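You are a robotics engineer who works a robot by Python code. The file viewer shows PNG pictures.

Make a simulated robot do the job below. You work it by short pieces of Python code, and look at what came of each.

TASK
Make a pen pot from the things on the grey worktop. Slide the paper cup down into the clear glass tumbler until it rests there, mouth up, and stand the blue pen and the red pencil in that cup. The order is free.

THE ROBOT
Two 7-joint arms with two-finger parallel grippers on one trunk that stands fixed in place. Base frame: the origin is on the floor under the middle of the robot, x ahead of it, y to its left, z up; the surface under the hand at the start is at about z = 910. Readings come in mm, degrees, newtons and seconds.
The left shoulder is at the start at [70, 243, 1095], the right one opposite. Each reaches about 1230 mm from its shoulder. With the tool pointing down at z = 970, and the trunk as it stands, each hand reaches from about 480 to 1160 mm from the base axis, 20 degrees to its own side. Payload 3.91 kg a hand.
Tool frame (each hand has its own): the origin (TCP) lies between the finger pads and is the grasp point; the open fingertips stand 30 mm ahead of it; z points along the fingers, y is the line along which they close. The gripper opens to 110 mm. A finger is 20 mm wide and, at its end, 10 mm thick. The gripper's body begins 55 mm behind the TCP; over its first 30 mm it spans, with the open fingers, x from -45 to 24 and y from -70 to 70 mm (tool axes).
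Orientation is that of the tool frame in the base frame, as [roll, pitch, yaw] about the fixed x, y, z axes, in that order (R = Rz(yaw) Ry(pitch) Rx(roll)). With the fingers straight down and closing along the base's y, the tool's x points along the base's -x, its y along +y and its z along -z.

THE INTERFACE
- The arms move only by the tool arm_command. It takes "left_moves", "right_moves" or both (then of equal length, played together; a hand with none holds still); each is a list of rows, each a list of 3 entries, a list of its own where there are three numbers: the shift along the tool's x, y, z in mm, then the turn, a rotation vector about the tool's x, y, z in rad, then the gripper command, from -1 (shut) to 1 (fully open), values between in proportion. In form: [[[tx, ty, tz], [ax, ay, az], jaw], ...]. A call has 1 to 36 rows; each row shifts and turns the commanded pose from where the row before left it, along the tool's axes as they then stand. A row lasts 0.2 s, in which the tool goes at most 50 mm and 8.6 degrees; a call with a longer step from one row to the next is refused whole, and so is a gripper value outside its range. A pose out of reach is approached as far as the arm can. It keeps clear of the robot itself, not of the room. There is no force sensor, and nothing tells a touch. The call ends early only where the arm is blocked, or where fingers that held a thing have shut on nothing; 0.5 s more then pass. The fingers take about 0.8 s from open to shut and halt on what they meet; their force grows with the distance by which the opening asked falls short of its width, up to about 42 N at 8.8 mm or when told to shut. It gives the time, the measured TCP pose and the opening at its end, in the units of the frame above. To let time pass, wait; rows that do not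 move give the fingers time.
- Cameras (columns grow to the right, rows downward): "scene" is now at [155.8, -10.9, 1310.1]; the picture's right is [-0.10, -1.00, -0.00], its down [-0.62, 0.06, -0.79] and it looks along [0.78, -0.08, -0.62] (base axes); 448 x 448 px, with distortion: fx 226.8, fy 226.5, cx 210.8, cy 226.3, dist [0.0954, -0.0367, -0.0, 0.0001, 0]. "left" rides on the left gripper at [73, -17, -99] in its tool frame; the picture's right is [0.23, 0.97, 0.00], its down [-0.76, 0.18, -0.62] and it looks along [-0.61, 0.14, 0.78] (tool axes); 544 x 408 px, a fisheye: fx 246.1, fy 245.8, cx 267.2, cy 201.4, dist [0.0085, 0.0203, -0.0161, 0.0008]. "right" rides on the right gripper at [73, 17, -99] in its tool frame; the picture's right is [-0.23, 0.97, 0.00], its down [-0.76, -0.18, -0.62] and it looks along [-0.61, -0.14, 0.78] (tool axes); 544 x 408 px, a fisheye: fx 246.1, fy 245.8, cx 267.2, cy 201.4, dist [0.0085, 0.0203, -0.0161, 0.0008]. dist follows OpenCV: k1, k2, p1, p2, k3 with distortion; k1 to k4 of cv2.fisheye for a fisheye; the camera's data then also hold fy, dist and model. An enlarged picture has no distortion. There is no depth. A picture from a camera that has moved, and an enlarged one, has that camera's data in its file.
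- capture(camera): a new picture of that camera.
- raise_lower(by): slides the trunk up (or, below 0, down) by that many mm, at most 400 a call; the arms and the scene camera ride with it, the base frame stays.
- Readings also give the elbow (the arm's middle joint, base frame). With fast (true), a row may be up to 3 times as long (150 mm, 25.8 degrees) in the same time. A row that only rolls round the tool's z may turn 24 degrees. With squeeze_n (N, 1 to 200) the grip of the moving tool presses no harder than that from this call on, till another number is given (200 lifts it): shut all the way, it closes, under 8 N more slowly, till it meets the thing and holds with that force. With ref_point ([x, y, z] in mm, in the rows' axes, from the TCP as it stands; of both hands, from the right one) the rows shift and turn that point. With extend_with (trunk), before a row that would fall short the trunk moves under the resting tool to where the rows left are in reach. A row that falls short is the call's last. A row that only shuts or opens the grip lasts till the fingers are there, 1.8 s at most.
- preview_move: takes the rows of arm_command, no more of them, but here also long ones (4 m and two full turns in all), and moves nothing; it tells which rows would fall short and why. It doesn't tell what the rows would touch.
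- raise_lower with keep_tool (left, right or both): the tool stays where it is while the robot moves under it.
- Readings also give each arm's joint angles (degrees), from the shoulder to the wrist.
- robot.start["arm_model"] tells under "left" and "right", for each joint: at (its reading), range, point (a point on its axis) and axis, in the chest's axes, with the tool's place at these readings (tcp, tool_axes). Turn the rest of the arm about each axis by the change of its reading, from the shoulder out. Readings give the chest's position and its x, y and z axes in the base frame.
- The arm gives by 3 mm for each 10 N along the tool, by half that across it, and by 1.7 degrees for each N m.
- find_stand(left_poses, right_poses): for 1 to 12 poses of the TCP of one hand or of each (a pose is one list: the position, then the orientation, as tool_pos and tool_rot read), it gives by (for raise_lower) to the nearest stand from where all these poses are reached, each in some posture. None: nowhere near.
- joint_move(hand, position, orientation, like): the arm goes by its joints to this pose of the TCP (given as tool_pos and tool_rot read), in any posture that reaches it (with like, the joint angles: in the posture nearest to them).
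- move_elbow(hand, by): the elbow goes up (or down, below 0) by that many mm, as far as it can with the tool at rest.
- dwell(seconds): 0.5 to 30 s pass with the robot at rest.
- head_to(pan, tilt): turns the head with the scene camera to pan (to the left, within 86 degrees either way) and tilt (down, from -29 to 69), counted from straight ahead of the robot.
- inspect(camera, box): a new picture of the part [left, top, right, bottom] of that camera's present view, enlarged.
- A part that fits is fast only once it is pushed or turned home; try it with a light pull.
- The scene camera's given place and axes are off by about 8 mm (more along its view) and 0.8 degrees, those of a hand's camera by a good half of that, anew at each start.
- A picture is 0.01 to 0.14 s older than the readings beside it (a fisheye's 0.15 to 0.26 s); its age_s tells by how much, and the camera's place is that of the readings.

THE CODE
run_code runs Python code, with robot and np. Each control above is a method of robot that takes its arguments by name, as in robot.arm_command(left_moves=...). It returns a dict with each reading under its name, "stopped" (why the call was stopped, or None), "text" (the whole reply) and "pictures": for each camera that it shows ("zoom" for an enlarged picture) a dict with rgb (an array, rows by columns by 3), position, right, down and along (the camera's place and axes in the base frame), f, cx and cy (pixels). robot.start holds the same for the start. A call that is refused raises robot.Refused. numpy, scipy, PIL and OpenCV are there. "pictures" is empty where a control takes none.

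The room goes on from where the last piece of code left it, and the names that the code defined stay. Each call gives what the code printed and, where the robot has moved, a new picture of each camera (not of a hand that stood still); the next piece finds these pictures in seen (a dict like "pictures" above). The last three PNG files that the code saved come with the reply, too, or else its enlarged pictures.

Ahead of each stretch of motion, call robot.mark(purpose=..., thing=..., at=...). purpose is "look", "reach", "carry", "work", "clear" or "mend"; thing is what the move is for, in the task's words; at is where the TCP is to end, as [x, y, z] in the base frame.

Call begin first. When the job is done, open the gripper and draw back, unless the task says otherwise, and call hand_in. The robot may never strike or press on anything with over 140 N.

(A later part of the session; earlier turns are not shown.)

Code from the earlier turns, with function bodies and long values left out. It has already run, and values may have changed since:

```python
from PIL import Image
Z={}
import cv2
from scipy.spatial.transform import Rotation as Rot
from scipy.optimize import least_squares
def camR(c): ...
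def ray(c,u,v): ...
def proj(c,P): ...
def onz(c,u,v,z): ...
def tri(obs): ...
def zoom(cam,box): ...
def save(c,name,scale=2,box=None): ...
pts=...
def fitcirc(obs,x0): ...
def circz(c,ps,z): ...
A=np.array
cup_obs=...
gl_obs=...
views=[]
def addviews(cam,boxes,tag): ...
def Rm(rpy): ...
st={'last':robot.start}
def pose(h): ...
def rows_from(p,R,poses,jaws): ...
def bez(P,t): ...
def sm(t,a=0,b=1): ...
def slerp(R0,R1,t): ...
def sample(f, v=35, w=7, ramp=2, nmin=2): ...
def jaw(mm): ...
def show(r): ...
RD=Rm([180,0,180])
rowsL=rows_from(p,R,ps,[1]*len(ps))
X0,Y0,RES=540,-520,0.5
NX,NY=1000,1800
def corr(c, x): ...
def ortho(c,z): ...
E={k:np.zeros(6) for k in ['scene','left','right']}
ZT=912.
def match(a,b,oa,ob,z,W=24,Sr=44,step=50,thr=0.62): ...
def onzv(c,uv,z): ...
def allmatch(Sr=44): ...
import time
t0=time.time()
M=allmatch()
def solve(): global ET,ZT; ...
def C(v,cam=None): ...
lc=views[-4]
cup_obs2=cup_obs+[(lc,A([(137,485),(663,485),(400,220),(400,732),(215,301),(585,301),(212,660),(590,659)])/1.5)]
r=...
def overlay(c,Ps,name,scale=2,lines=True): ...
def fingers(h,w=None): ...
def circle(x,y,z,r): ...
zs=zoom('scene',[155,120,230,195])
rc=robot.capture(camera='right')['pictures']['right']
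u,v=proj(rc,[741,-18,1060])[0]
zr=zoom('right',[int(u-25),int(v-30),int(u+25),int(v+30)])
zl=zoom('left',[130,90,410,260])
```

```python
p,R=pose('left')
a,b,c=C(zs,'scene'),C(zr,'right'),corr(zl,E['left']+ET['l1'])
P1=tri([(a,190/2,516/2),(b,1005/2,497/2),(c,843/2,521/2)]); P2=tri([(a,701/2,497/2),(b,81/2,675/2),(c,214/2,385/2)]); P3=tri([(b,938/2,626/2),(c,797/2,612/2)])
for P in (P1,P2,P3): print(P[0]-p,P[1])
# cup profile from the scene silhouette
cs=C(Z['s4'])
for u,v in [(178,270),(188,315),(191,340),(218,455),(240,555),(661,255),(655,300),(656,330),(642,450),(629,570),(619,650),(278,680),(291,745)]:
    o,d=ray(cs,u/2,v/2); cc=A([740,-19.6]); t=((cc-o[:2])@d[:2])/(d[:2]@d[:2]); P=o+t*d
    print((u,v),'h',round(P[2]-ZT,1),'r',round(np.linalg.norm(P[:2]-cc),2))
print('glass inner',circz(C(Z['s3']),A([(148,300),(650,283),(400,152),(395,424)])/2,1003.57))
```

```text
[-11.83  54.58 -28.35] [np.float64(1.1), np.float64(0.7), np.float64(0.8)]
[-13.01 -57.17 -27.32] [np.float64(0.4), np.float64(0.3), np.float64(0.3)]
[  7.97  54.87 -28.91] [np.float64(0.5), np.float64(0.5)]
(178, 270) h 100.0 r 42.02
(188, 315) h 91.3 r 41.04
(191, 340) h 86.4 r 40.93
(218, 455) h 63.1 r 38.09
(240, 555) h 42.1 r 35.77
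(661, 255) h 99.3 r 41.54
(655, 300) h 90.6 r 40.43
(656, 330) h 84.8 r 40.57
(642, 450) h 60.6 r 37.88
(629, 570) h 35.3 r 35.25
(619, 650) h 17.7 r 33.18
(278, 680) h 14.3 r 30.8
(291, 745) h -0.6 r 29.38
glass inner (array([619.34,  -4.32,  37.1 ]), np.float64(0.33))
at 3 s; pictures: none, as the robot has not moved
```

```python
OFF=A([2.3,0.9,-1.8])  # picture frame -> hand readings
p,R=pose('left')
tgt=A([742,-18.3,1017.])
ps=sample(lambda t:(bez([p,tgt],t),slerp(R,RD,t)),v=28)
rows=rows_from(p,R,ps,[1]*len(ps))+[[[0,0,0],[0,0,0],-1]]
robot.mark(purpose='reach',thing='paper cup',at=tgt.tolist())
r=robot.arm_command(left_moves=rows,squeeze_n=5); show(r)
zs=zoom('scene',[155,150,235,245]); save(zs,'a.png',2)
```

```text
stopped None
t 6.7
left_tool_pos [741.6, -16.2, 1019.4]
left_tool_rot [179.9, 0.2, -179.9]
left_width 85.9
left_joint angles [102.7, 27.0, -92.9, 101.2, -79.0, 90.3, -106.1]
right_tool_pos [597.6, -328.5, 1271.9]
right_tool_rot [179.9, 0.0, -180.0]
right_width 110.0
right_joint angles [-14.4, 131.4, 37.4, 112.3, -47.0, 88.8, -139.0]
left_elbow [556.4, 454.8, 1203.7]
right_elbow [189.6, -633.1, 1453.0]
chest position [9.9, -1.7, 1094.3]
at 7 s; pictures: scene, left, a.png
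```

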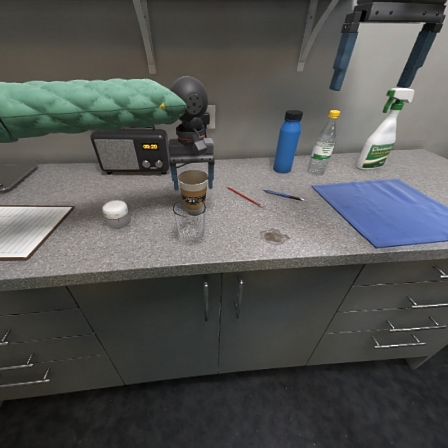

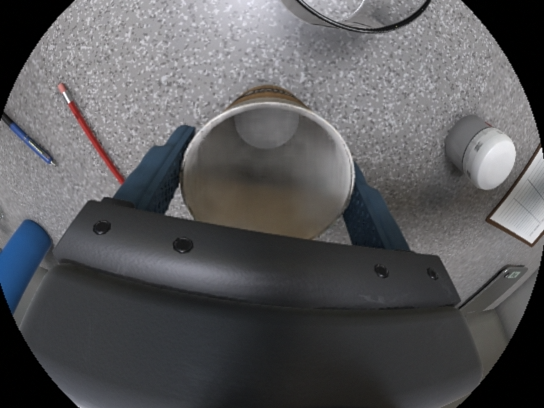

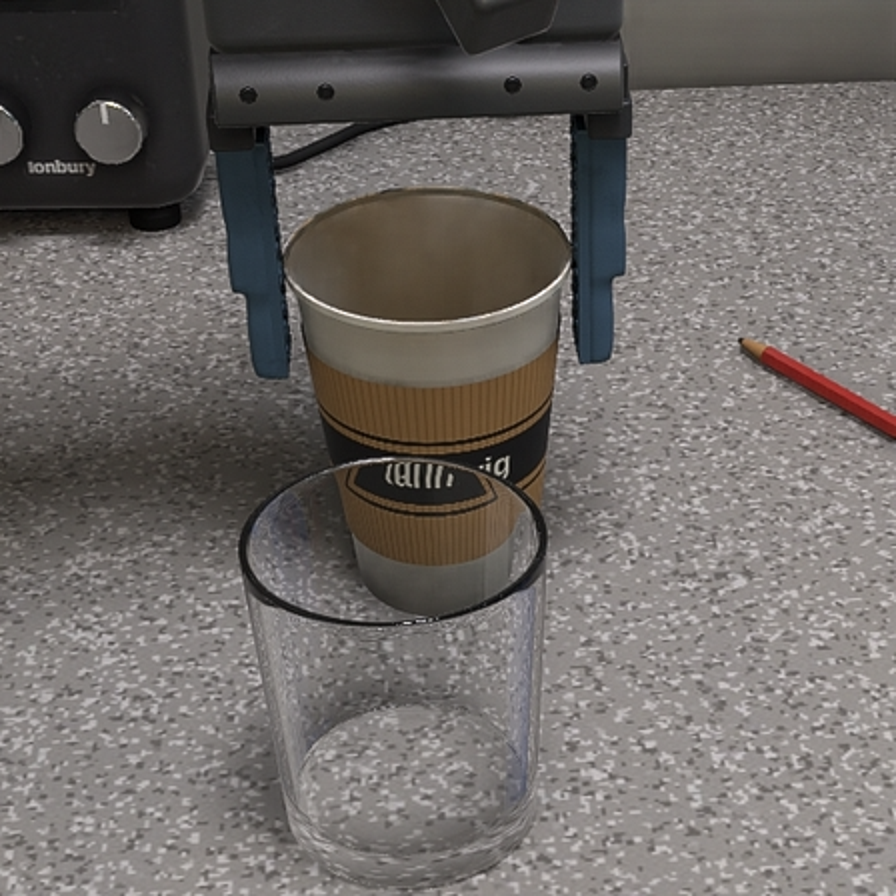

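```python
p,R=pose('left'); pg=p.copy(); Rg=R
tgt=A([622.1,-2.5,1124.])
ctrl=[p,p+[0,0,90],p+[0,0,140],[640,-4,1160],tgt]
for t in np.linspace(0,1,11):
    q=bez(ctrl,t); print(q,'gap',round(np.hypot(q[0]-622,q[1]+3)-70),'bottom over rim',round(q[2]-108.4-1002))
ps=sample(lambda t:(bez(ctrl,t),R),v=28)
rows=rows_from(p,R,ps,[-1]*len(ps))
robot.mark(purpose='carry',thing='paper cup',at=[622,-2.5,1055])
r=robot.arm_command(left_moves=rows); show(r)
zs=zoom('scene',[140,130,245,245]); save(zs,'a.png',2)
zr=zoom('right',[425,45,500,110]); save(zr,'b.png',1.7)
```

```text
[ 741.6  -16.2 1019.4] gap 50 bottom over rim -91
[ 741.22  -16.15 1052.96] gap 50 bottom over rim -57
[ 738.81  -15.87 1081.53] gap 48 bottom over rim -29
[ 732.95  -15.17 1104.96] gap 42 bottom over rim -5
[ 722.94  -13.98 1123.16] gap 32 bottom over rim 13
[ 708.73  -12.29 1136.09] gap 17 bottom over rim 26
[ 691.    -10.21 1143.76] gap -1 bottom over rim 33
[ 671.09   -7.89 1146.23] gap -21 bottom over rim 36
[ 651.04   -5.59 1143.64] gap -41 bottom over rim 33
[ 633.57   -3.65 1136.16] gap -58 bottom over rim 26
[ 622.1   -2.5 1124. ] gap -69 bottom over rim 14
stopped None
t 9.2
left_tool_pos [622.7, -2.5, 1121.1]
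left_tool_rot [-179.9, 0.0, -180.0]
left_width 80.8
left_joint angles [110.2, 31.0, -87.6, 113.5, -69.4, 94.6, -96.3]
right_tool_pos [597.9, -328.4, 1271.8]
right_tool_rot [179.9, 0.0, -180.0]
right_width 110.0
right_joint angles [-14.4, 131.4, 37.4, 112.2, -47.0, 88.8, -139.0]
left_elbow [519.9, 490.4, 1263.2]
right_elbow [191.5, -632.4, 1450.1]
chest position [9.5, -1.4, 1093.9]
at 9 s; pictures: scene, left, a.png, b.png
```

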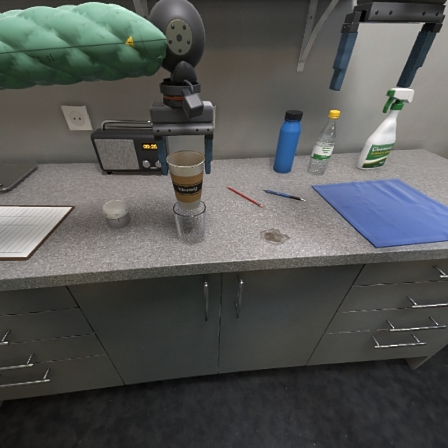

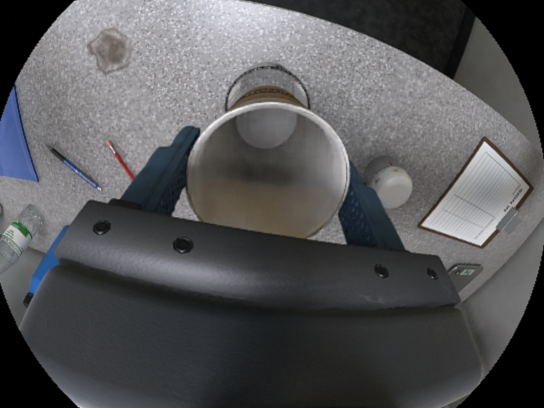

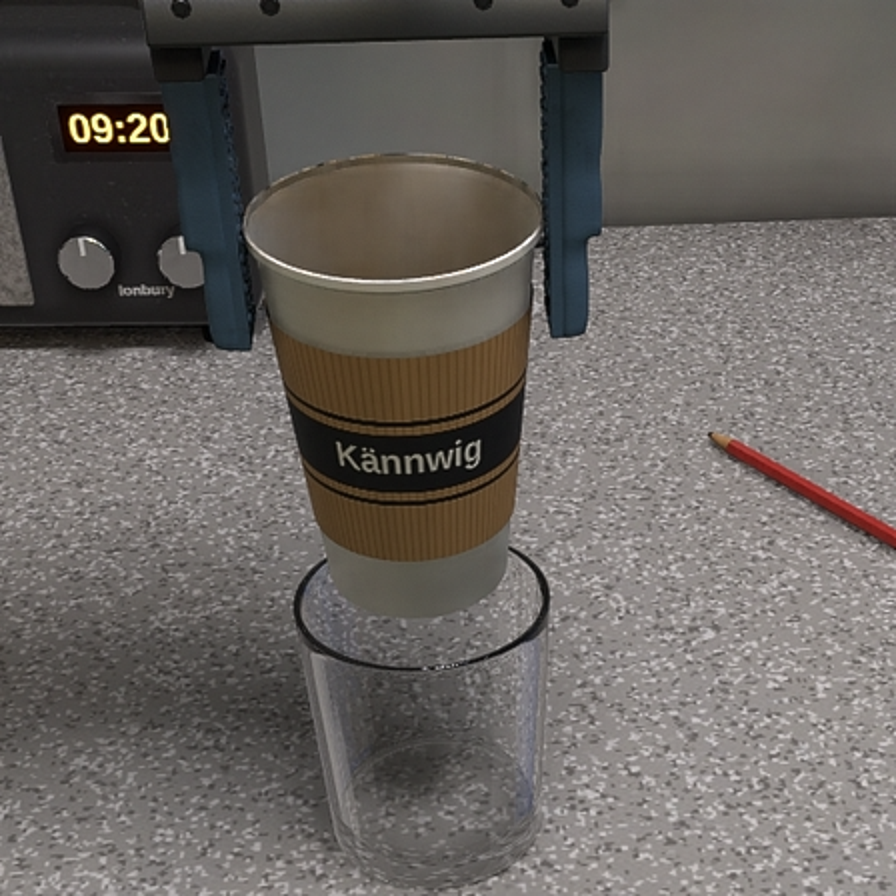

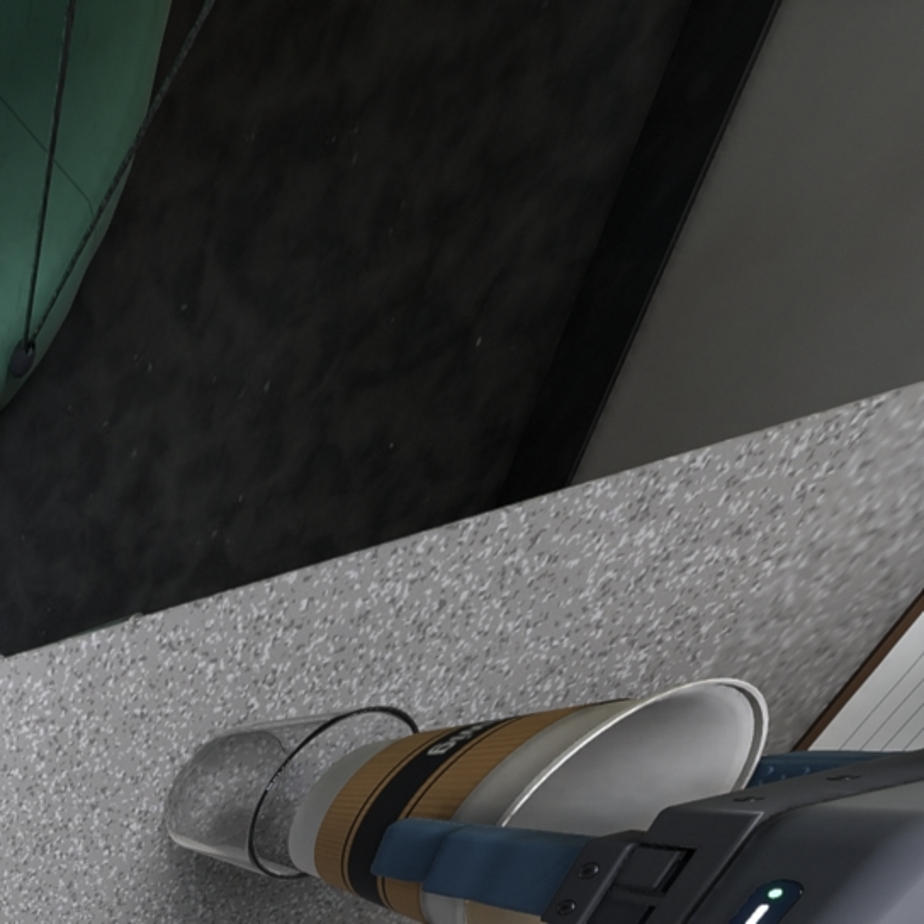

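```python
a=C(zs,'scene'); b=C(zr,'right')
ob=[(a,A([(329,575),(345,598),(380,613),(420,617),(460,611),(490,596),(507,570)])/2),(b,A([(289,845),(296,812),(315,780),(345,755),(297,868)])/1.7)]
print('cup bottom',fitcirc(ob,[620,-3,1015,29]))
og=[(a,A([(292,607),(551,598),(420,671),(335,657),(510,652)])/2),(b,A([(247,840),(380,706),(290,750),(285,879)])/1.7)]
print('glass',fitcirc(og,[620,-3,1003,39]))
addviews('left',[[60,20,210,150],[320,60,440,170]],'l2')
zl=zoom('left',[165,45,370,250]); save(zl,'c.png',1.7)
overlay(a,[circle(619.8,-3.8,1003.6,39.6),circle(619.8,-3.8,1015,29.4)],'a.png')
overlay(b,[circle(619.8,-3.8,1003.6,39.6),circle(619.8,-3.8,1015,29.4)],'b.png')
```

```text
cup bottom (array([ 623.18,   -3.3 , 1012.52,   27.41]), np.float64(1.1833063719083825))
glass (array([ 619.03,   -4.97, 1003.62,   39.75]), np.float64(0.6754772301165843))
at 9 s; pictures: c.png, a.png, b.png
```

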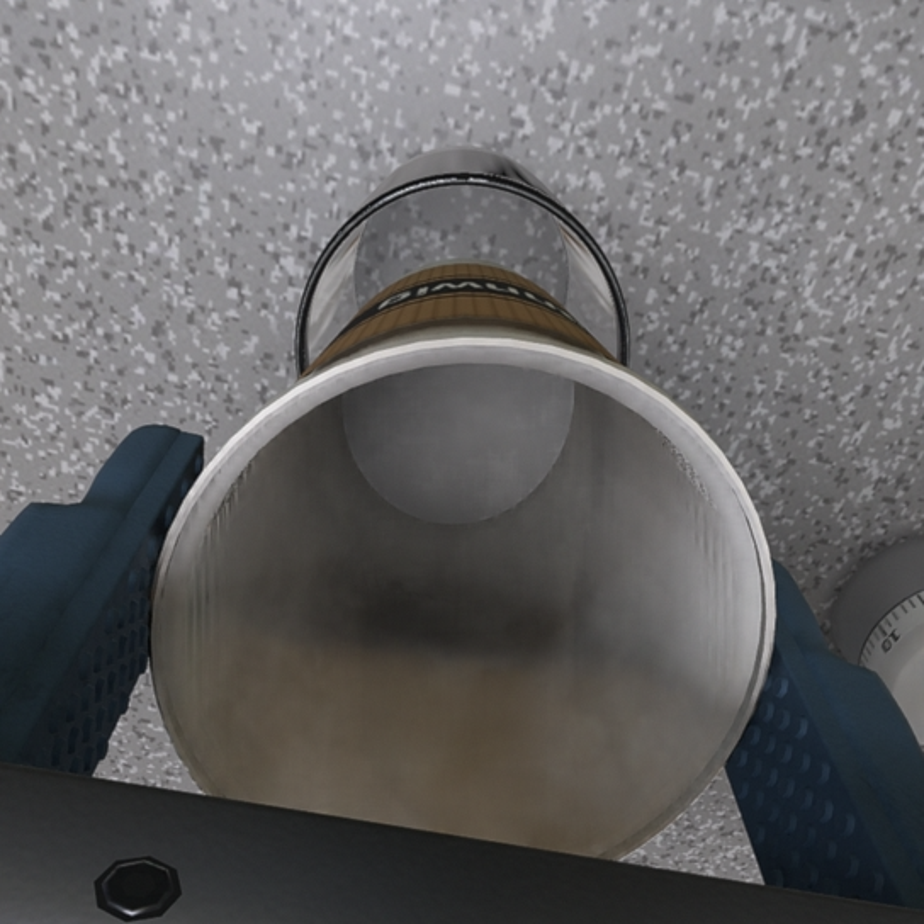

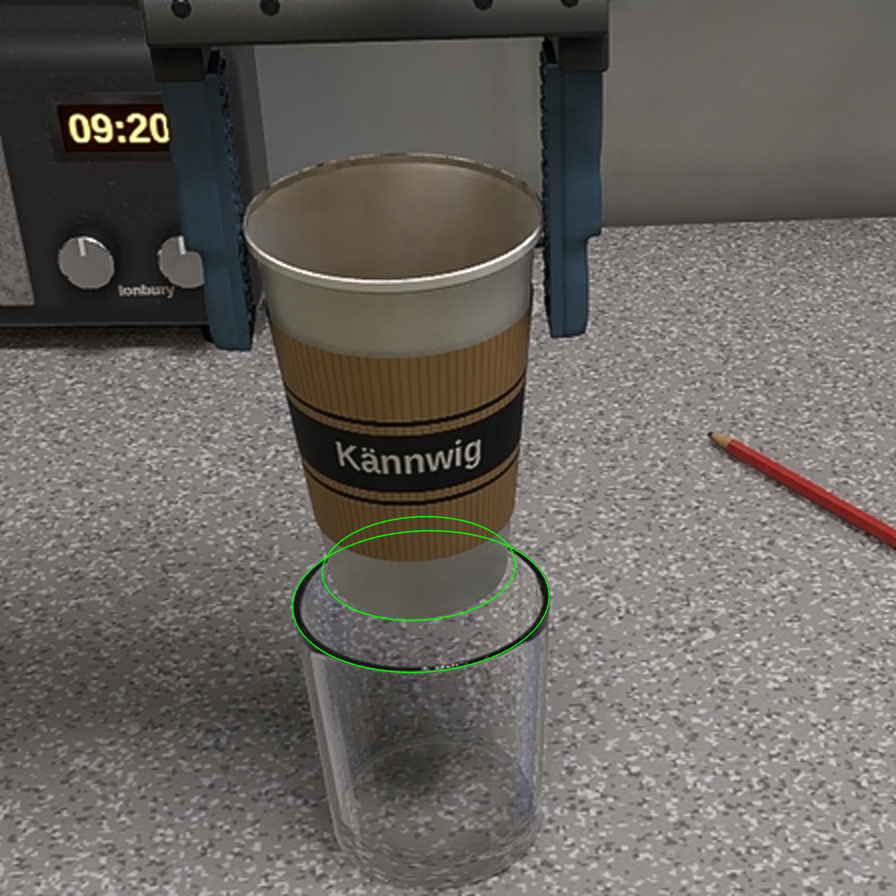

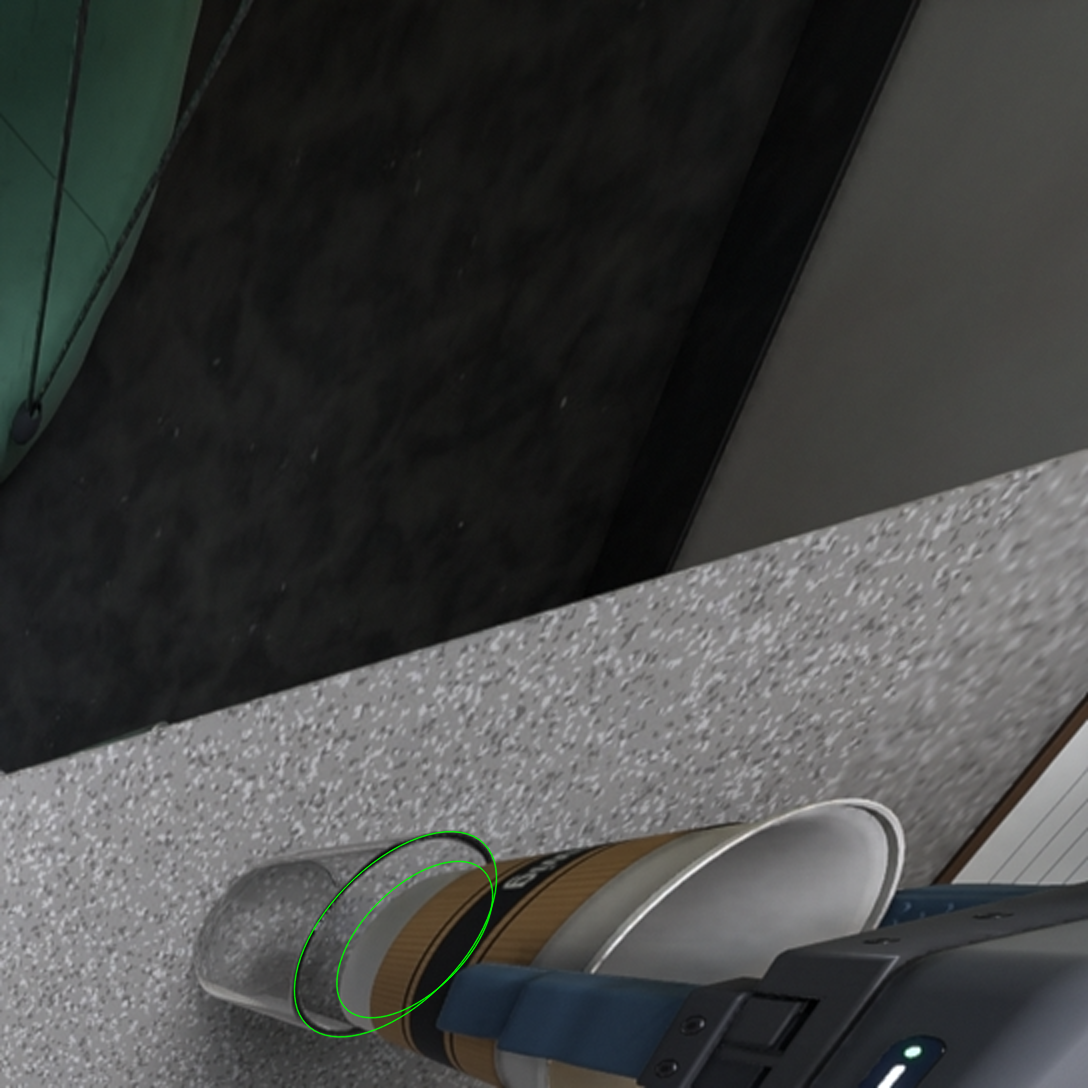

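```python
p,R=pose('left')
tgt=A([620.5,-3.2,1058.])
ctrl=[p,[620,-3.2,1105],tgt]
ps=sample(lambda t:(bez(ctrl,t),R),v=14)
rows=rows_from(p,R,ps,[-1]*len(ps))
robot.mark(purpose='carry',thing='paper cup',at=tgt.tolist())
r=robot.arm_command(left_moves=rows,squeeze_n=2.5); show(r)
zs=zoom('scene',[145,150,240,245]); 
zr=zoom('right',[415,55,490,105]); 
a=C(zs,'scene'); b=C(zr,'right')
overlay(a,[circle(619.8,-3.8,1003.6,39.6)],'a.png')
overlay(b,[circle(619.8,-3.8,1003.6,39.6)],'b.png')
zl2=zoom('left',[165,45,370,250]); save(zl2,'c.png',1.7)
```

```text
stopped None
t 11.3
left_tool_pos [617.4, -4.5, 1061.0]
left_tool_rot [179.9, 0.2, -179.7]
left_width 82.7
left_joint angles [106.9, 31.2, -90.3, 116.2, -73.9, 91.2, -94.7]
right_tool_pos [597.8, -328.6, 1271.8]
right_tool_rot [179.9, 0.0, -180.0]
right_width 110.0
right_joint angles [-14.5, 131.4, 37.4, 112.2, -47.0, 88.8, -139.1]
left_elbow [528.5, 489.7, 1232.5]
right_elbow [191.5, -632.4, 1450.1]
chest position [9.5, -1.8, 1093.6]
at 11 s; pictures: scene, left, a.png, b.png, c.png
```

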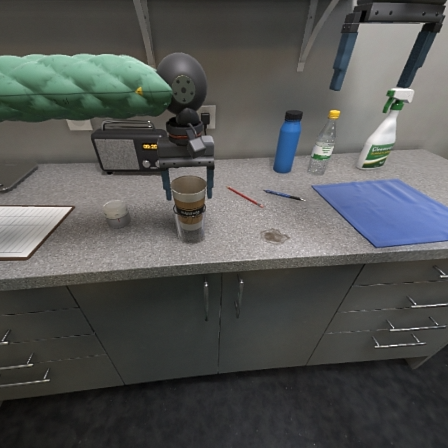

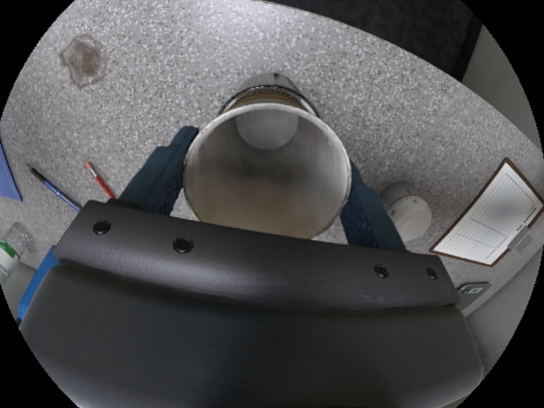

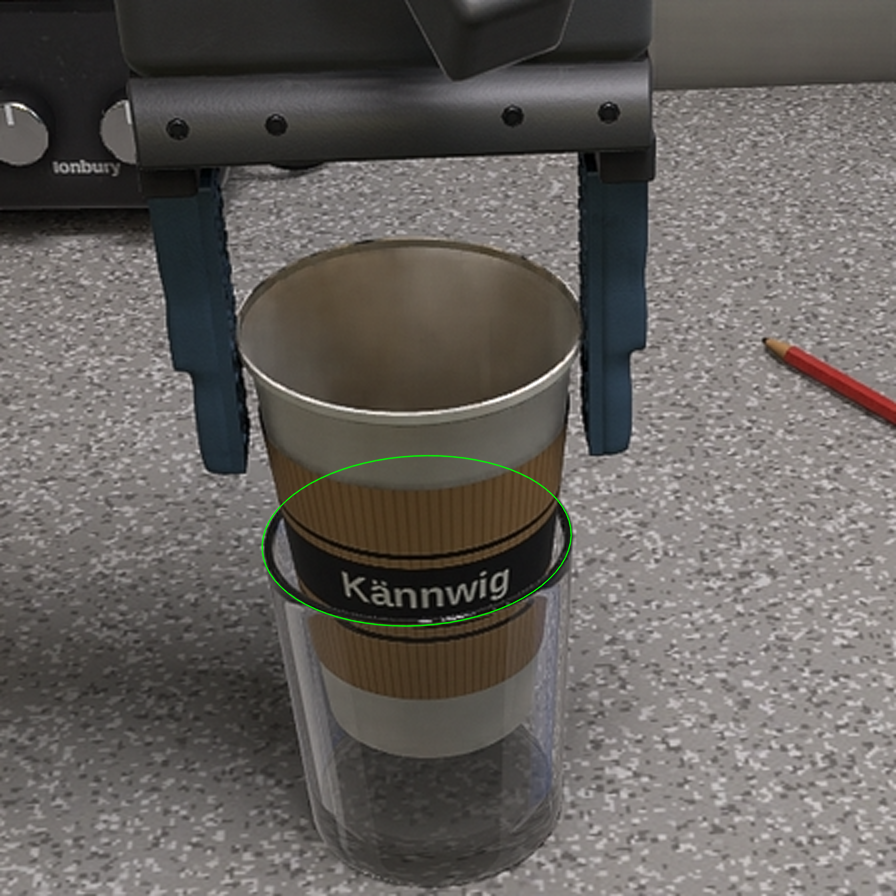

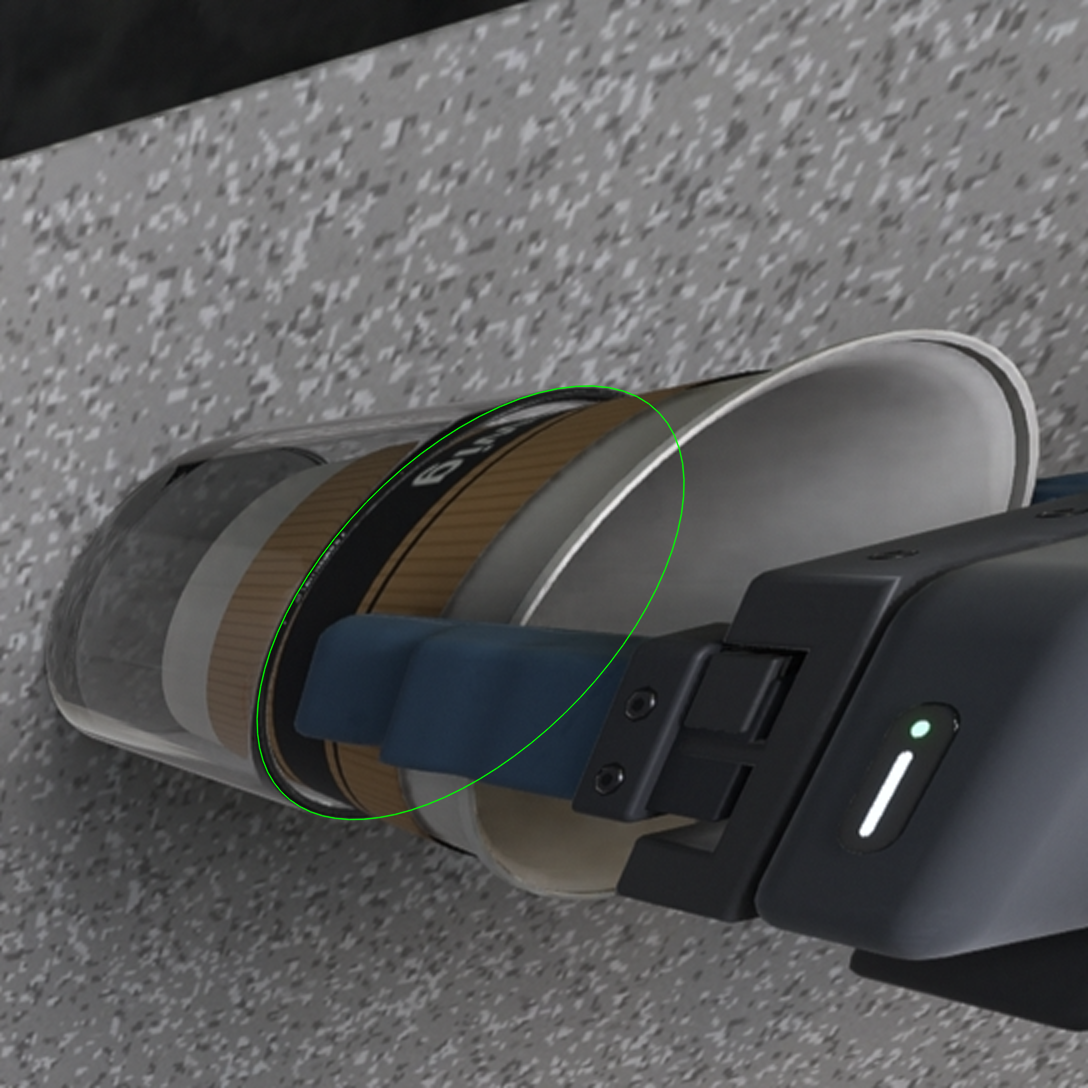

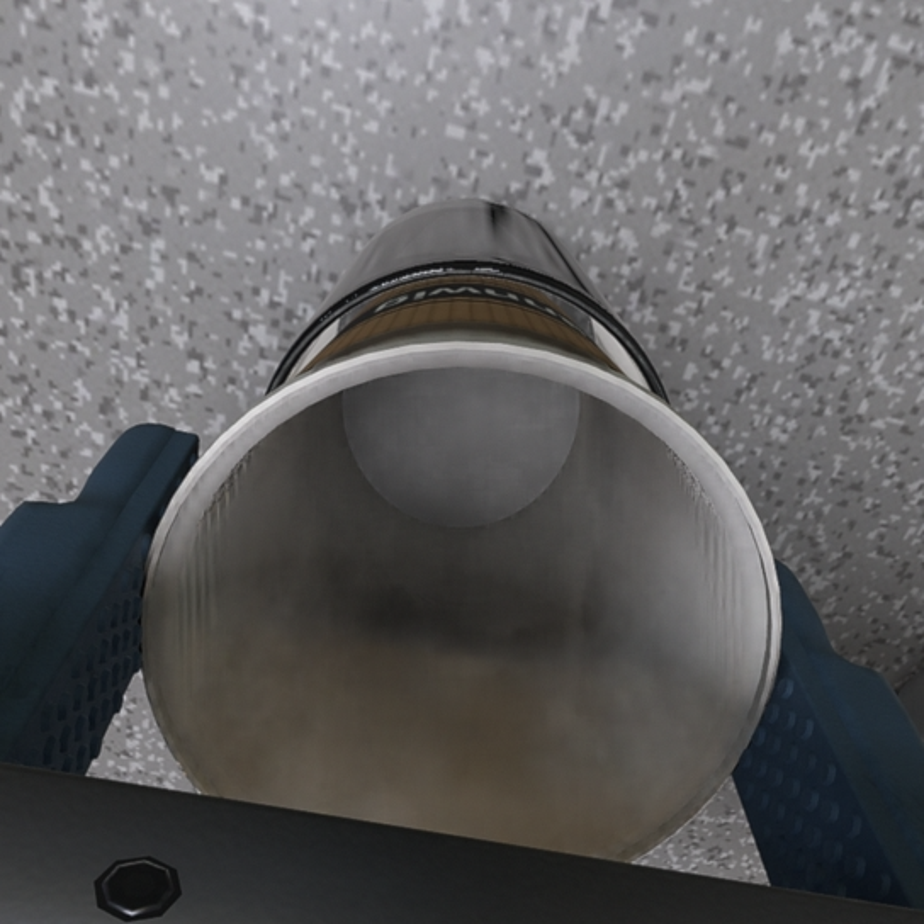

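```python
addviews('left',[[60,20,210,150],[320,40,450,170]],'l3')
refs=[v for v in views if v['tag'] in('s0','r0','l0','l1')]
refO=[ortho(corr(v,E[v['cam']]),ZT) for v in refs]
def localize(vs):
    Ms=[]
    for v in vs:
        o=ortho(corr(v,E[v['cam']]),ZT)
        for rf,ro in zip(refs,refO):
            m=match(v,rf,o,ro,ZT)
            if len(m)>=2: Ms.append((v,m[:,:2],onzv(C(rf),m[:,2:],ZT)))
    def res(x): return np.concatenate([(onzv(corr(v,E[v['cam']]+x*[1,1,1,.003,.003,.003]),uv,ZT)-P)[:,:2].ravel() for v,uv,P in Ms])
    o=least_squares(res,np.zeros(6),loss='soft_l1',f_scale=1); o=least_squares(res,o.x,loss='cauchy',f_scale=0.3)
    x=o.x*[1,1,1,.003,.003,.003]; ET[vs[0]['tag']]=x
    print(vs[0]['tag'],'n',len(o.fun)//2,'med',np.median(abs(o.fun)).round(3),'dpos',camR(vs[0])@x[:3],'drot',np.degrees(camR(vs[0])@x[3:]))
    return x
for t in ['l0','l1','l2','l3']: localize([v for v in views if v['tag']==t])
```

```text
l0 n 961 med 0.022 dpos [-0.65 -0.64  0.92] drot [-0.06 -0.02 -0.05]
l1 n 883 med 0.027 dpos [ 0.57  0.58 -0.9 ] drot [0.07 0.01 0.04]
l2 n 355 med 0.026 dpos [0.92 0.28 2.18] drot [ 0.11 -0.04  0.05]
l3 n 217 med 0.028 dpos [1.84 1.48 3.35] drot [-0.09 -0.05  0.09]
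at 11 s; pictures: 048_zoom.png, 049_zoom.png
```

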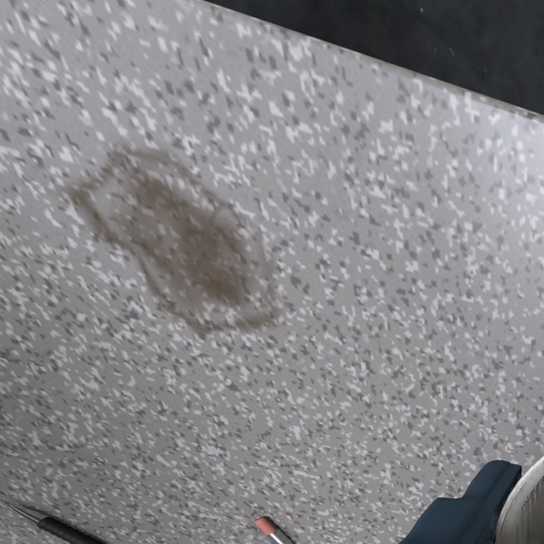

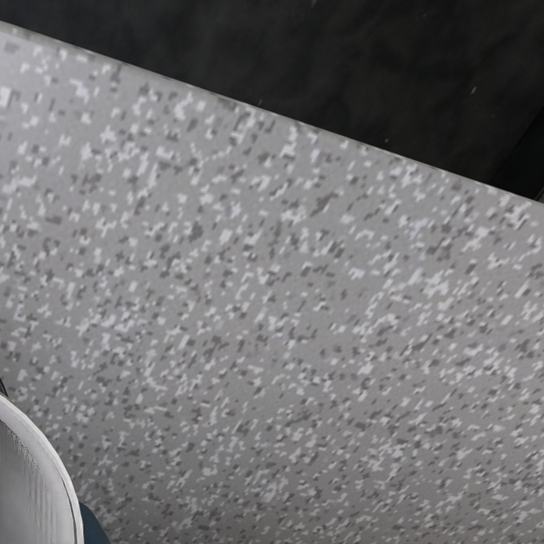

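```python
p,R=pose('left')
tgt=p+[1,0.3,-13]
ps=[(p+(tgt-p)*t,R) for t in (0.3,0.6,0.85,1)]
robot.mark(purpose='carry',thing='paper cup',at=tgt.tolist())
r=robot.arm_command(left_moves=rows_from(p,R,ps,[-1]*4),squeeze_n=2.5); show(r)
addviews('left',[[60,20,210,150],[320,40,450,170]],'l4'); localize(views[-2:])
zs=zoom('scene',[145,150,240,245]); 
zr=zoom('right',[415,55,490,105]); 
a=C(zs,'scene'); b=C(zr,'right')
overlay(a,[circle(619.8,-3.8,1003.6,39.6)],'a.png')
overlay(b,[circle(619.8,-3.8,1003.6,39.6)],'b.png')
zl3=zoom('left',[165,45,370,250]); save(zl3,'c.png',1.7)
```

```text
stopped None
t 12.5
left_tool_pos [619.7, -3.7, 1048.9]
left_tool_rot [179.8, 0.0, 179.8]
left_width 87.2
left_joint angles [106.1, 31.4, -90.7, 116.5, -74.7, 90.8, -95.0]
right_tool_pos [597.6, -328.5, 1271.9]
right_tool_rot [179.9, 0.0, -180.0]
right_width 110.0
right_joint angles [-14.5, 131.4, 37.4, 112.1, -47.0, 88.8, -139.1]
left_elbow [530.1, 490.2, 1226.1]
right_elbow [191.5, -632.4, 1450.1]
chest position [9.1, -2.1, 1093.6]
l4 n 197 med 0.028 dpos [-0.19  1.51  2.66] drot [-0.11 -0.36  0.01]
at 12 s; pictures: scene, left, a.png, b.png, c.png
```

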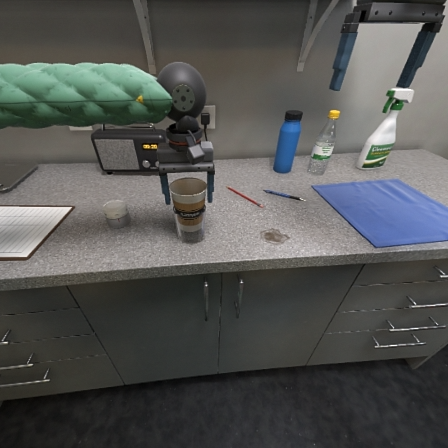

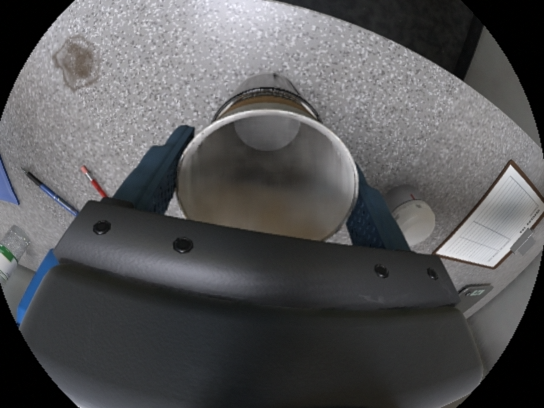

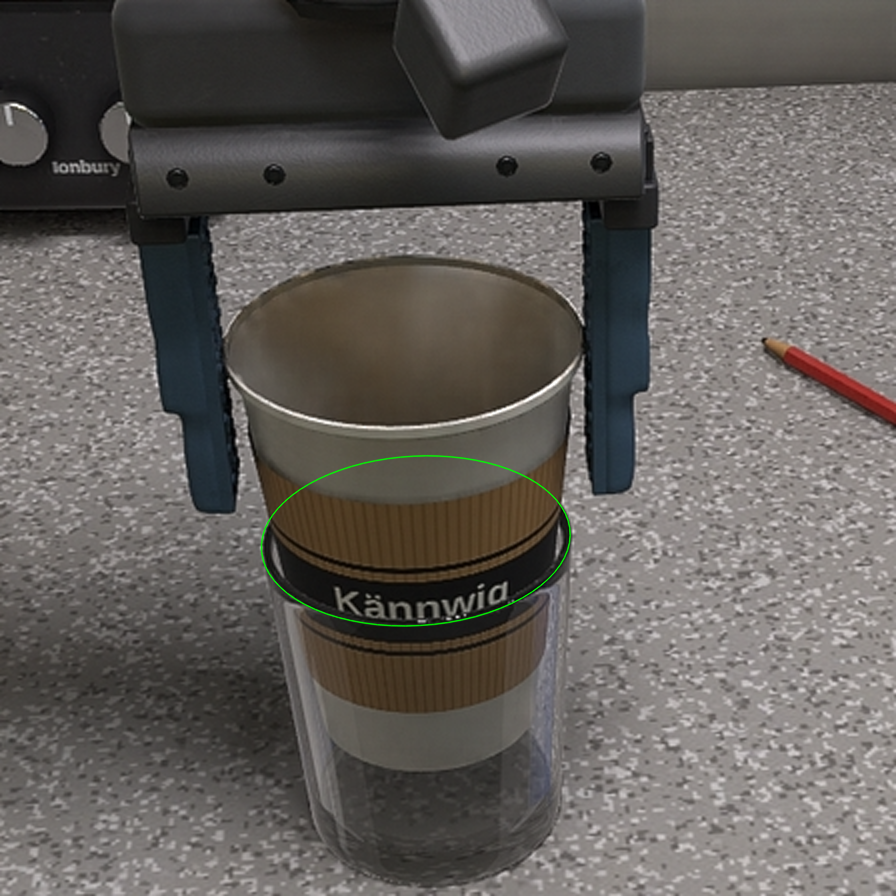

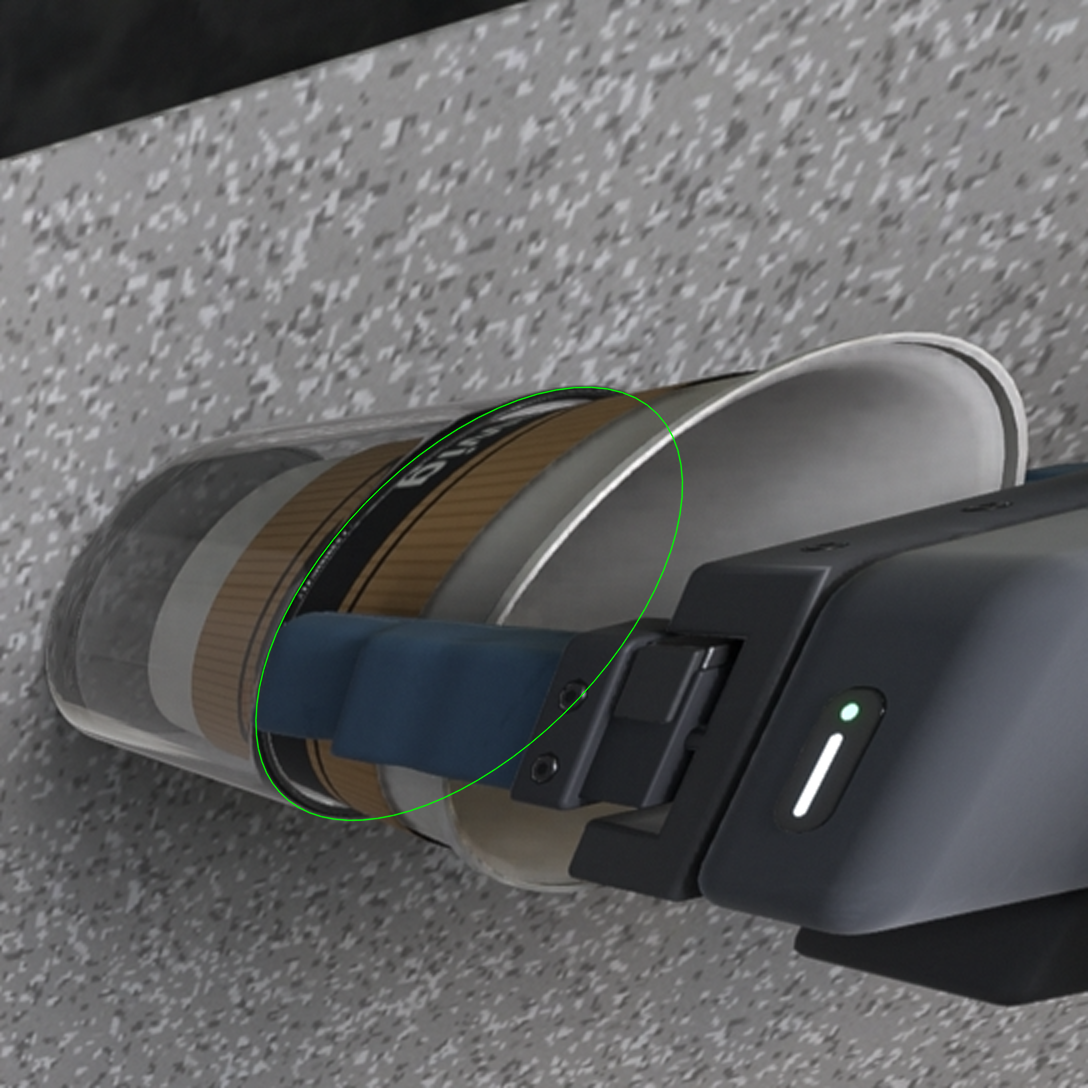

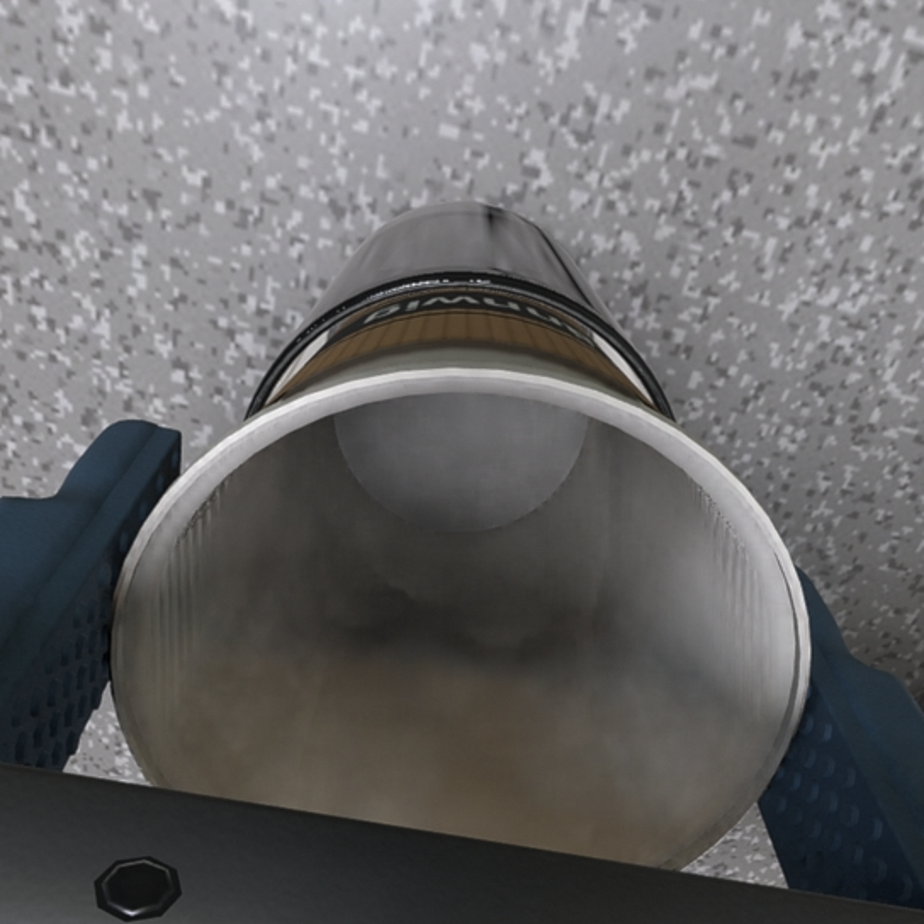

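```python
def Rtool(az,down):
    # fingers point along azimuth az, 'down' degrees under the horizontal; tool x below/behind
    a,d=np.radians([az,down]); h=A([np.cos(a),np.sin(a),0]); up=A([0,0,1.])
    z=h*np.cos(d)-up*np.sin(d); x=-h*np.sin(d)-up*np.cos(d)
    return Rot.from_matrix(np.c_[x,np.cross(z,x),z])
ptip,ptop=A([752.15,-375.03]),A([831.7,-258.27]); u=(ptop-ptip)/np.linalg.norm(ptop-ptip); azp=np.degrees(np.arctan2(u[1],u[0])); print(azp)
gp=ptop-u*21; print(gp)
p,R=pose('right')
for az in (56,75):
    seq=[(A([*gp,1000]),Rtool(azp,90)),(A([*gp,942]),Rtool(azp,90)),(A([*gp,1020]),Rtool(azp,90)),(A([720,-130,1160]),Rtool((azp+az)/2,55)),(A([625,0,1200]),Rtool(az,20)),(A([620,-5,1078]),Rtool(az,20))]
    print(robot.preview_move(right_moves=rows_from(p,R,seq,[0]*len(seq)))['text'])
def fk(h,q):
    m=robot.start['arm_model'][h]; Rr=Rot.identity(); t=np.zeros(3); P=[]
    for i in range(7):
        pt=A(m['point'][i]); P.append(Rr.apply(pt)+t)
        Ri=Rot.from_rotvec(A(m['axis'][i])*np.radians(q[i]-m['at'][i]))
        t=Rr.apply(pt-Ri.apply(pt))+t; Rr=Rr*Ri
    Cx=A(st['last']['chest axes']).T; c0=A(st['last']['chest position'])
    return Cx@(Rr.apply(m['tcp'])+t)+c0,Rot.from_matrix(Cx@Rr.as_matrix()@A(m['tool_axes']).T),A(P)@Cx.T+c0
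def ik(h,p,R,q0):
    def f(q):
        a,b,_=fk(h,q); return np.r_[a-p,(R.inv()*b).as_rotvec()*300,(q-q0)*0.03]
    return least_squares(f,q0).x
q=A(st['last']['right_joint angles']); print(fk('right',q)[0],p)
pp,RR=p,R
for s_ in seq:
    for t in (.25,.5,.75,1): q=ik('right',pp+(s_[0]-pp)*t,slerp(RR,s_[1],t),q)
    pp,RR=s_
    print(q,fk('right',q)[2][[3,5]].round().tolist())
print('bottle',onz(C(Z['s2']),294,90,913))
```

```text
55.73292235941575
[ 819.88 -275.62]
right hand would fall short: row 1, 2, 3, 4, 5, 6 (row 1: joint 1, 7 at its end (1 is at the shoulder); short by 86.0 mm and 14.0 degrees; another posture of the arm reaches the last pose; with extend_with the robot looks for a place from which the rows are in reach)
right hand would fall short: row 1, 2, 3, 4, 5, 6 (row 1: joint 1, 7 at its end (1 is at the shoulder); short by 86.0 mm and 14.0 degrees; another posture of the arm reaches the last pose; with extend_with the robot looks for a place from which the rows are in reach)
[ 588.08 -327.55 1277.37] [ 597.6 -328.5 1271.9]
[ -52.48  141.8    44.73   95.14  -61.38   70.2  -195.6 ] [[435.0, -557.0, 1342.0], [820.0, -276.0, 1190.0]]
[ -55.87  142.05   43.39   95.96  -63.82   65.97 -194.43] [[450.0, -556.0, 1320.0], [820.0, -276.0, 1132.0]]
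[ -51.39  141.79   45.22   94.69  -60.55   71.68 -196.01] [[430.0, -557.0, 1350.0], [820.0, -276.0, 1210.0]]
[ -46.38  132.55   59.88  111.95  -54.79   49.78 -193.15] [[364.0, -620.0, 1350.0], [675.0, -229.0, 1316.0]]
[ -55.47  130.26   71.3   125.72  -53.55   15.02 -194.61] [[386.0, -633.0, 1298.0], [579.0, -172.0, 1265.0]]
[ -59.1   131.04   60.71  129.67  -60.81    4.06 -197.04] [[404.0, -630.0, 1274.0], [574.0, -177.0, 1143.0]]
bottle [1002.61 -385.13  913.  ]
at 12 s; pictures: scene
```

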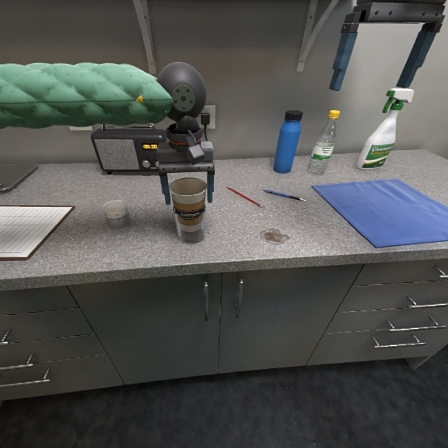

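```python
FL=Rot.from_euler('z',180,degrees=True)
def Rt(az,down): return Rtool(az,down)*FL
p,R=pose('right')
for az in (56,40,70):
    seq=[(A([*gp,1000]),Rt(azp,90)),(A([*gp,942]),Rt(azp,90)),(A([*gp,1020]),Rt(azp,90)),(A([720,-130,1160]),Rt((azp+az)/2,55)),(A([625,0,1200]),Rt(az,20)),(A([620,-5,1078]),Rt(az,20))]
    print(az,robot.preview_move(right_moves=rows_from(p,R,seq,[0]*len(seq)))['text'])
    q=A(st['last']['right_joint angles']); pp,RR=p,R
    for s_ in seq:
        for t in (.25,.5,.75,1): q=ik('right',pp+(s_[0]-pp)*t,slerp(RR,s_[1],t),q)
        pp,RR=s_
        print(q,fk('right',q)[2][[3,5]].round().tolist())
```

```text
56 right hand would fall short: row 5, 6 (row 5: the arm would meet the other arm; short by 108.0 mm and 23.0 degrees; another posture of the arm reaches the last pose; with extend_with the robot looks for a place from which the rows are in reach)
[-39.17 163.02  13.86  95.14 -28.33  51.53 -36.75] [[425.0, -393.0, 1475.0], [820.0, -276.0, 1190.0]]
[-43.02 163.51  13.11  95.96 -29.41  46.69 -35.96] [[451.0, -389.0, 1451.0], [820.0, -276.0, 1132.0]]
[-37.93 162.9   14.13  94.7  -27.93  53.25 -37.03] [[417.0, -394.0, 1482.0], [820.0, -276.0, 1210.0]]
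[-23.21 151.65  26.51 113.97 -19.99  29.57 -31.7 ] [[290.0, -486.0, 1526.0], [659.0, -220.0, 1316.0]]
[-26.03 145.61  39.67 131.57 -18.11 -11.79 -29.83] [[296.0, -529.0, 1495.0], [525.0, -148.0, 1265.0]]
[-37.21 146.44  36.82 135.75 -23.75 -24.06 -34.4 ] [[373.0, -524.0, 1445.0], [520.0, -153.0, 1143.0]]
40 right hand would fall short: row 5, 6 (row 5: the arm would meet the other arm; short by 114.0 mm and 25.0 degrees; another posture of the arm reaches the last pose; with extend_with the robot looks for a place from which the rows are in reach)
[-39.17 163.02  13.86  95.14 -28.33  51.53 -36.75] [[425.0, -393.0, 1475.0], [820.0, -276.0, 1190.0]]
[-43.02 163.51  13.11  95.96 -29.41  46.69 -35.96] [[451.0, -389.0, 1451.0], [820.0, -276.0, 1132.0]]
[-37.93 162.9   14.13  94.7  -27.93  53.25 -37.03] [[417.0, -394.0, 1482.0], [820.0, -276.0, 1210.0]]
[-20.56 155.73  23.12 115.45 -18.84  25.1  -24.75] [[276.0, -452.0, 1550.0], [647.0, -211.0, 1316.0]]
[-14.46 161.76  29.6  134.78  -9.45 -25.52 -17.46] [[230.0, -395.0, 1589.0], [488.0, -115.0, 1265.0]]
[-26.78 164.37  27.45 139.14 -13.36 -41.44 -20.55] [[335.0, -373.0, 1549.0], [483.0, -120.0, 1143.0]]
70 right hand would fall short: row 5, 6 (row 5: the arm would meet the other arm; short by 99.0 mm and 21.0 degrees; another posture of the arm reaches the last pose; with extend_with the robot looks for a place from which the rows are in reach)
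[-39.17 163.02  13.86  95.14 -28.33  51.53 -36.75] [[425.0, -393.0, 1475.0], [820.0, -276.0, 1190.0]]
[-43.02 163.51  13.11  95.96 -29.41  46.69 -35.96] [[451.0, -389.0, 1451.0], [820.0, -276.0, 1132.0]]
[-37.93 162.9   14.13  94.7  -27.93  53.25 -37.03] [[417.0, -394.0, 1482.0], [820.0, -276.0, 1210.0]]
[-25.69 148.71  29.51 112.51 -20.44  33.8  -37.95] [[303.0, -509.0, 1505.0], [670.0, -227.0, 1316.0]]
[-39.66 135.7   53.34 127.44 -17.69   3.98 -43.84] [[346.0, -600.0, 1394.0], [564.0, -168.0, 1265.0]]
[-51.05 134.6   51.66 131.44 -23.68  -4.58 -49.49] [[395.0, -608.0, 1328.0], [559.0, -173.0, 1143.0]]
at 12 s; pictures: scene
```

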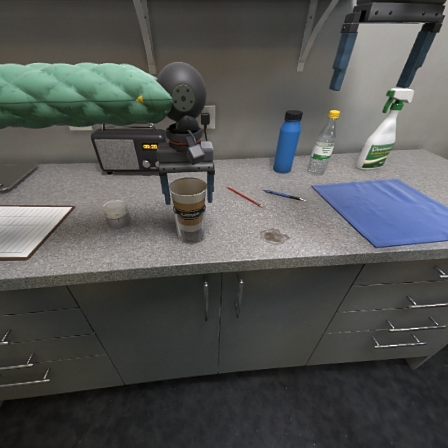

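```python
p,R=pose('left')
tgt=A([620,230,1215.])
ctrl=[p,p+[0,0,75],p+[0,0,130],[620,60,1210],tgt]
for t in (.1,.2,.3,.4): print(bez(ctrl,t)-p)
ps=sample(lambda t:(bez(ctrl,t),R),v=38)
rows=[[[0,0,0],[0,0,0],1]]+rows_from(p,R,ps,[1]*len(ps))
print(robot.preview_move(left_moves=rows)['text'])
robot.mark(purpose='clear',thing='paper cup',at=tgt.tolist())
r=robot.arm_command(left_moves=rows); show(r)
zs=zoom('scene',[145,150,240,245]); save(zs,'a.png',2)
zr=zoom('right',[415,55,490,105]); save(zr,'b.png',2)
```

```text
[ 0.    0.25 28.78]
[ 0.01  2.   55.08]
[ 0.03  6.71 78.79]
[ 0.05 15.77 99.85]
every row is in reach
stopped None
t 16.2
left_tool_pos [619.5, 229.2, 1210.5]
left_tool_rot [-180.0, -0.1, 179.8]
left_width 109.9
left_joint angles [114.5, 52.9, -83.3, 115.1, -64.9, 106.5, -113.3]
right_tool_pos [599.0, -327.0, 1272.6]
right_tool_rot [179.9, 0.0, -180.0]
right_width 110.0
right_joint angles [-14.5, 131.3, 37.4, 112.2, -47.1, 88.7, -139.1]
left_elbow [391.6, 651.7, 1249.4]
right_elbow [193.2, -636.4, 1449.4]
chest position [8.4, 0.6, 1094.1]
at 16 s; pictures: scene, left, a.png, b.png
```

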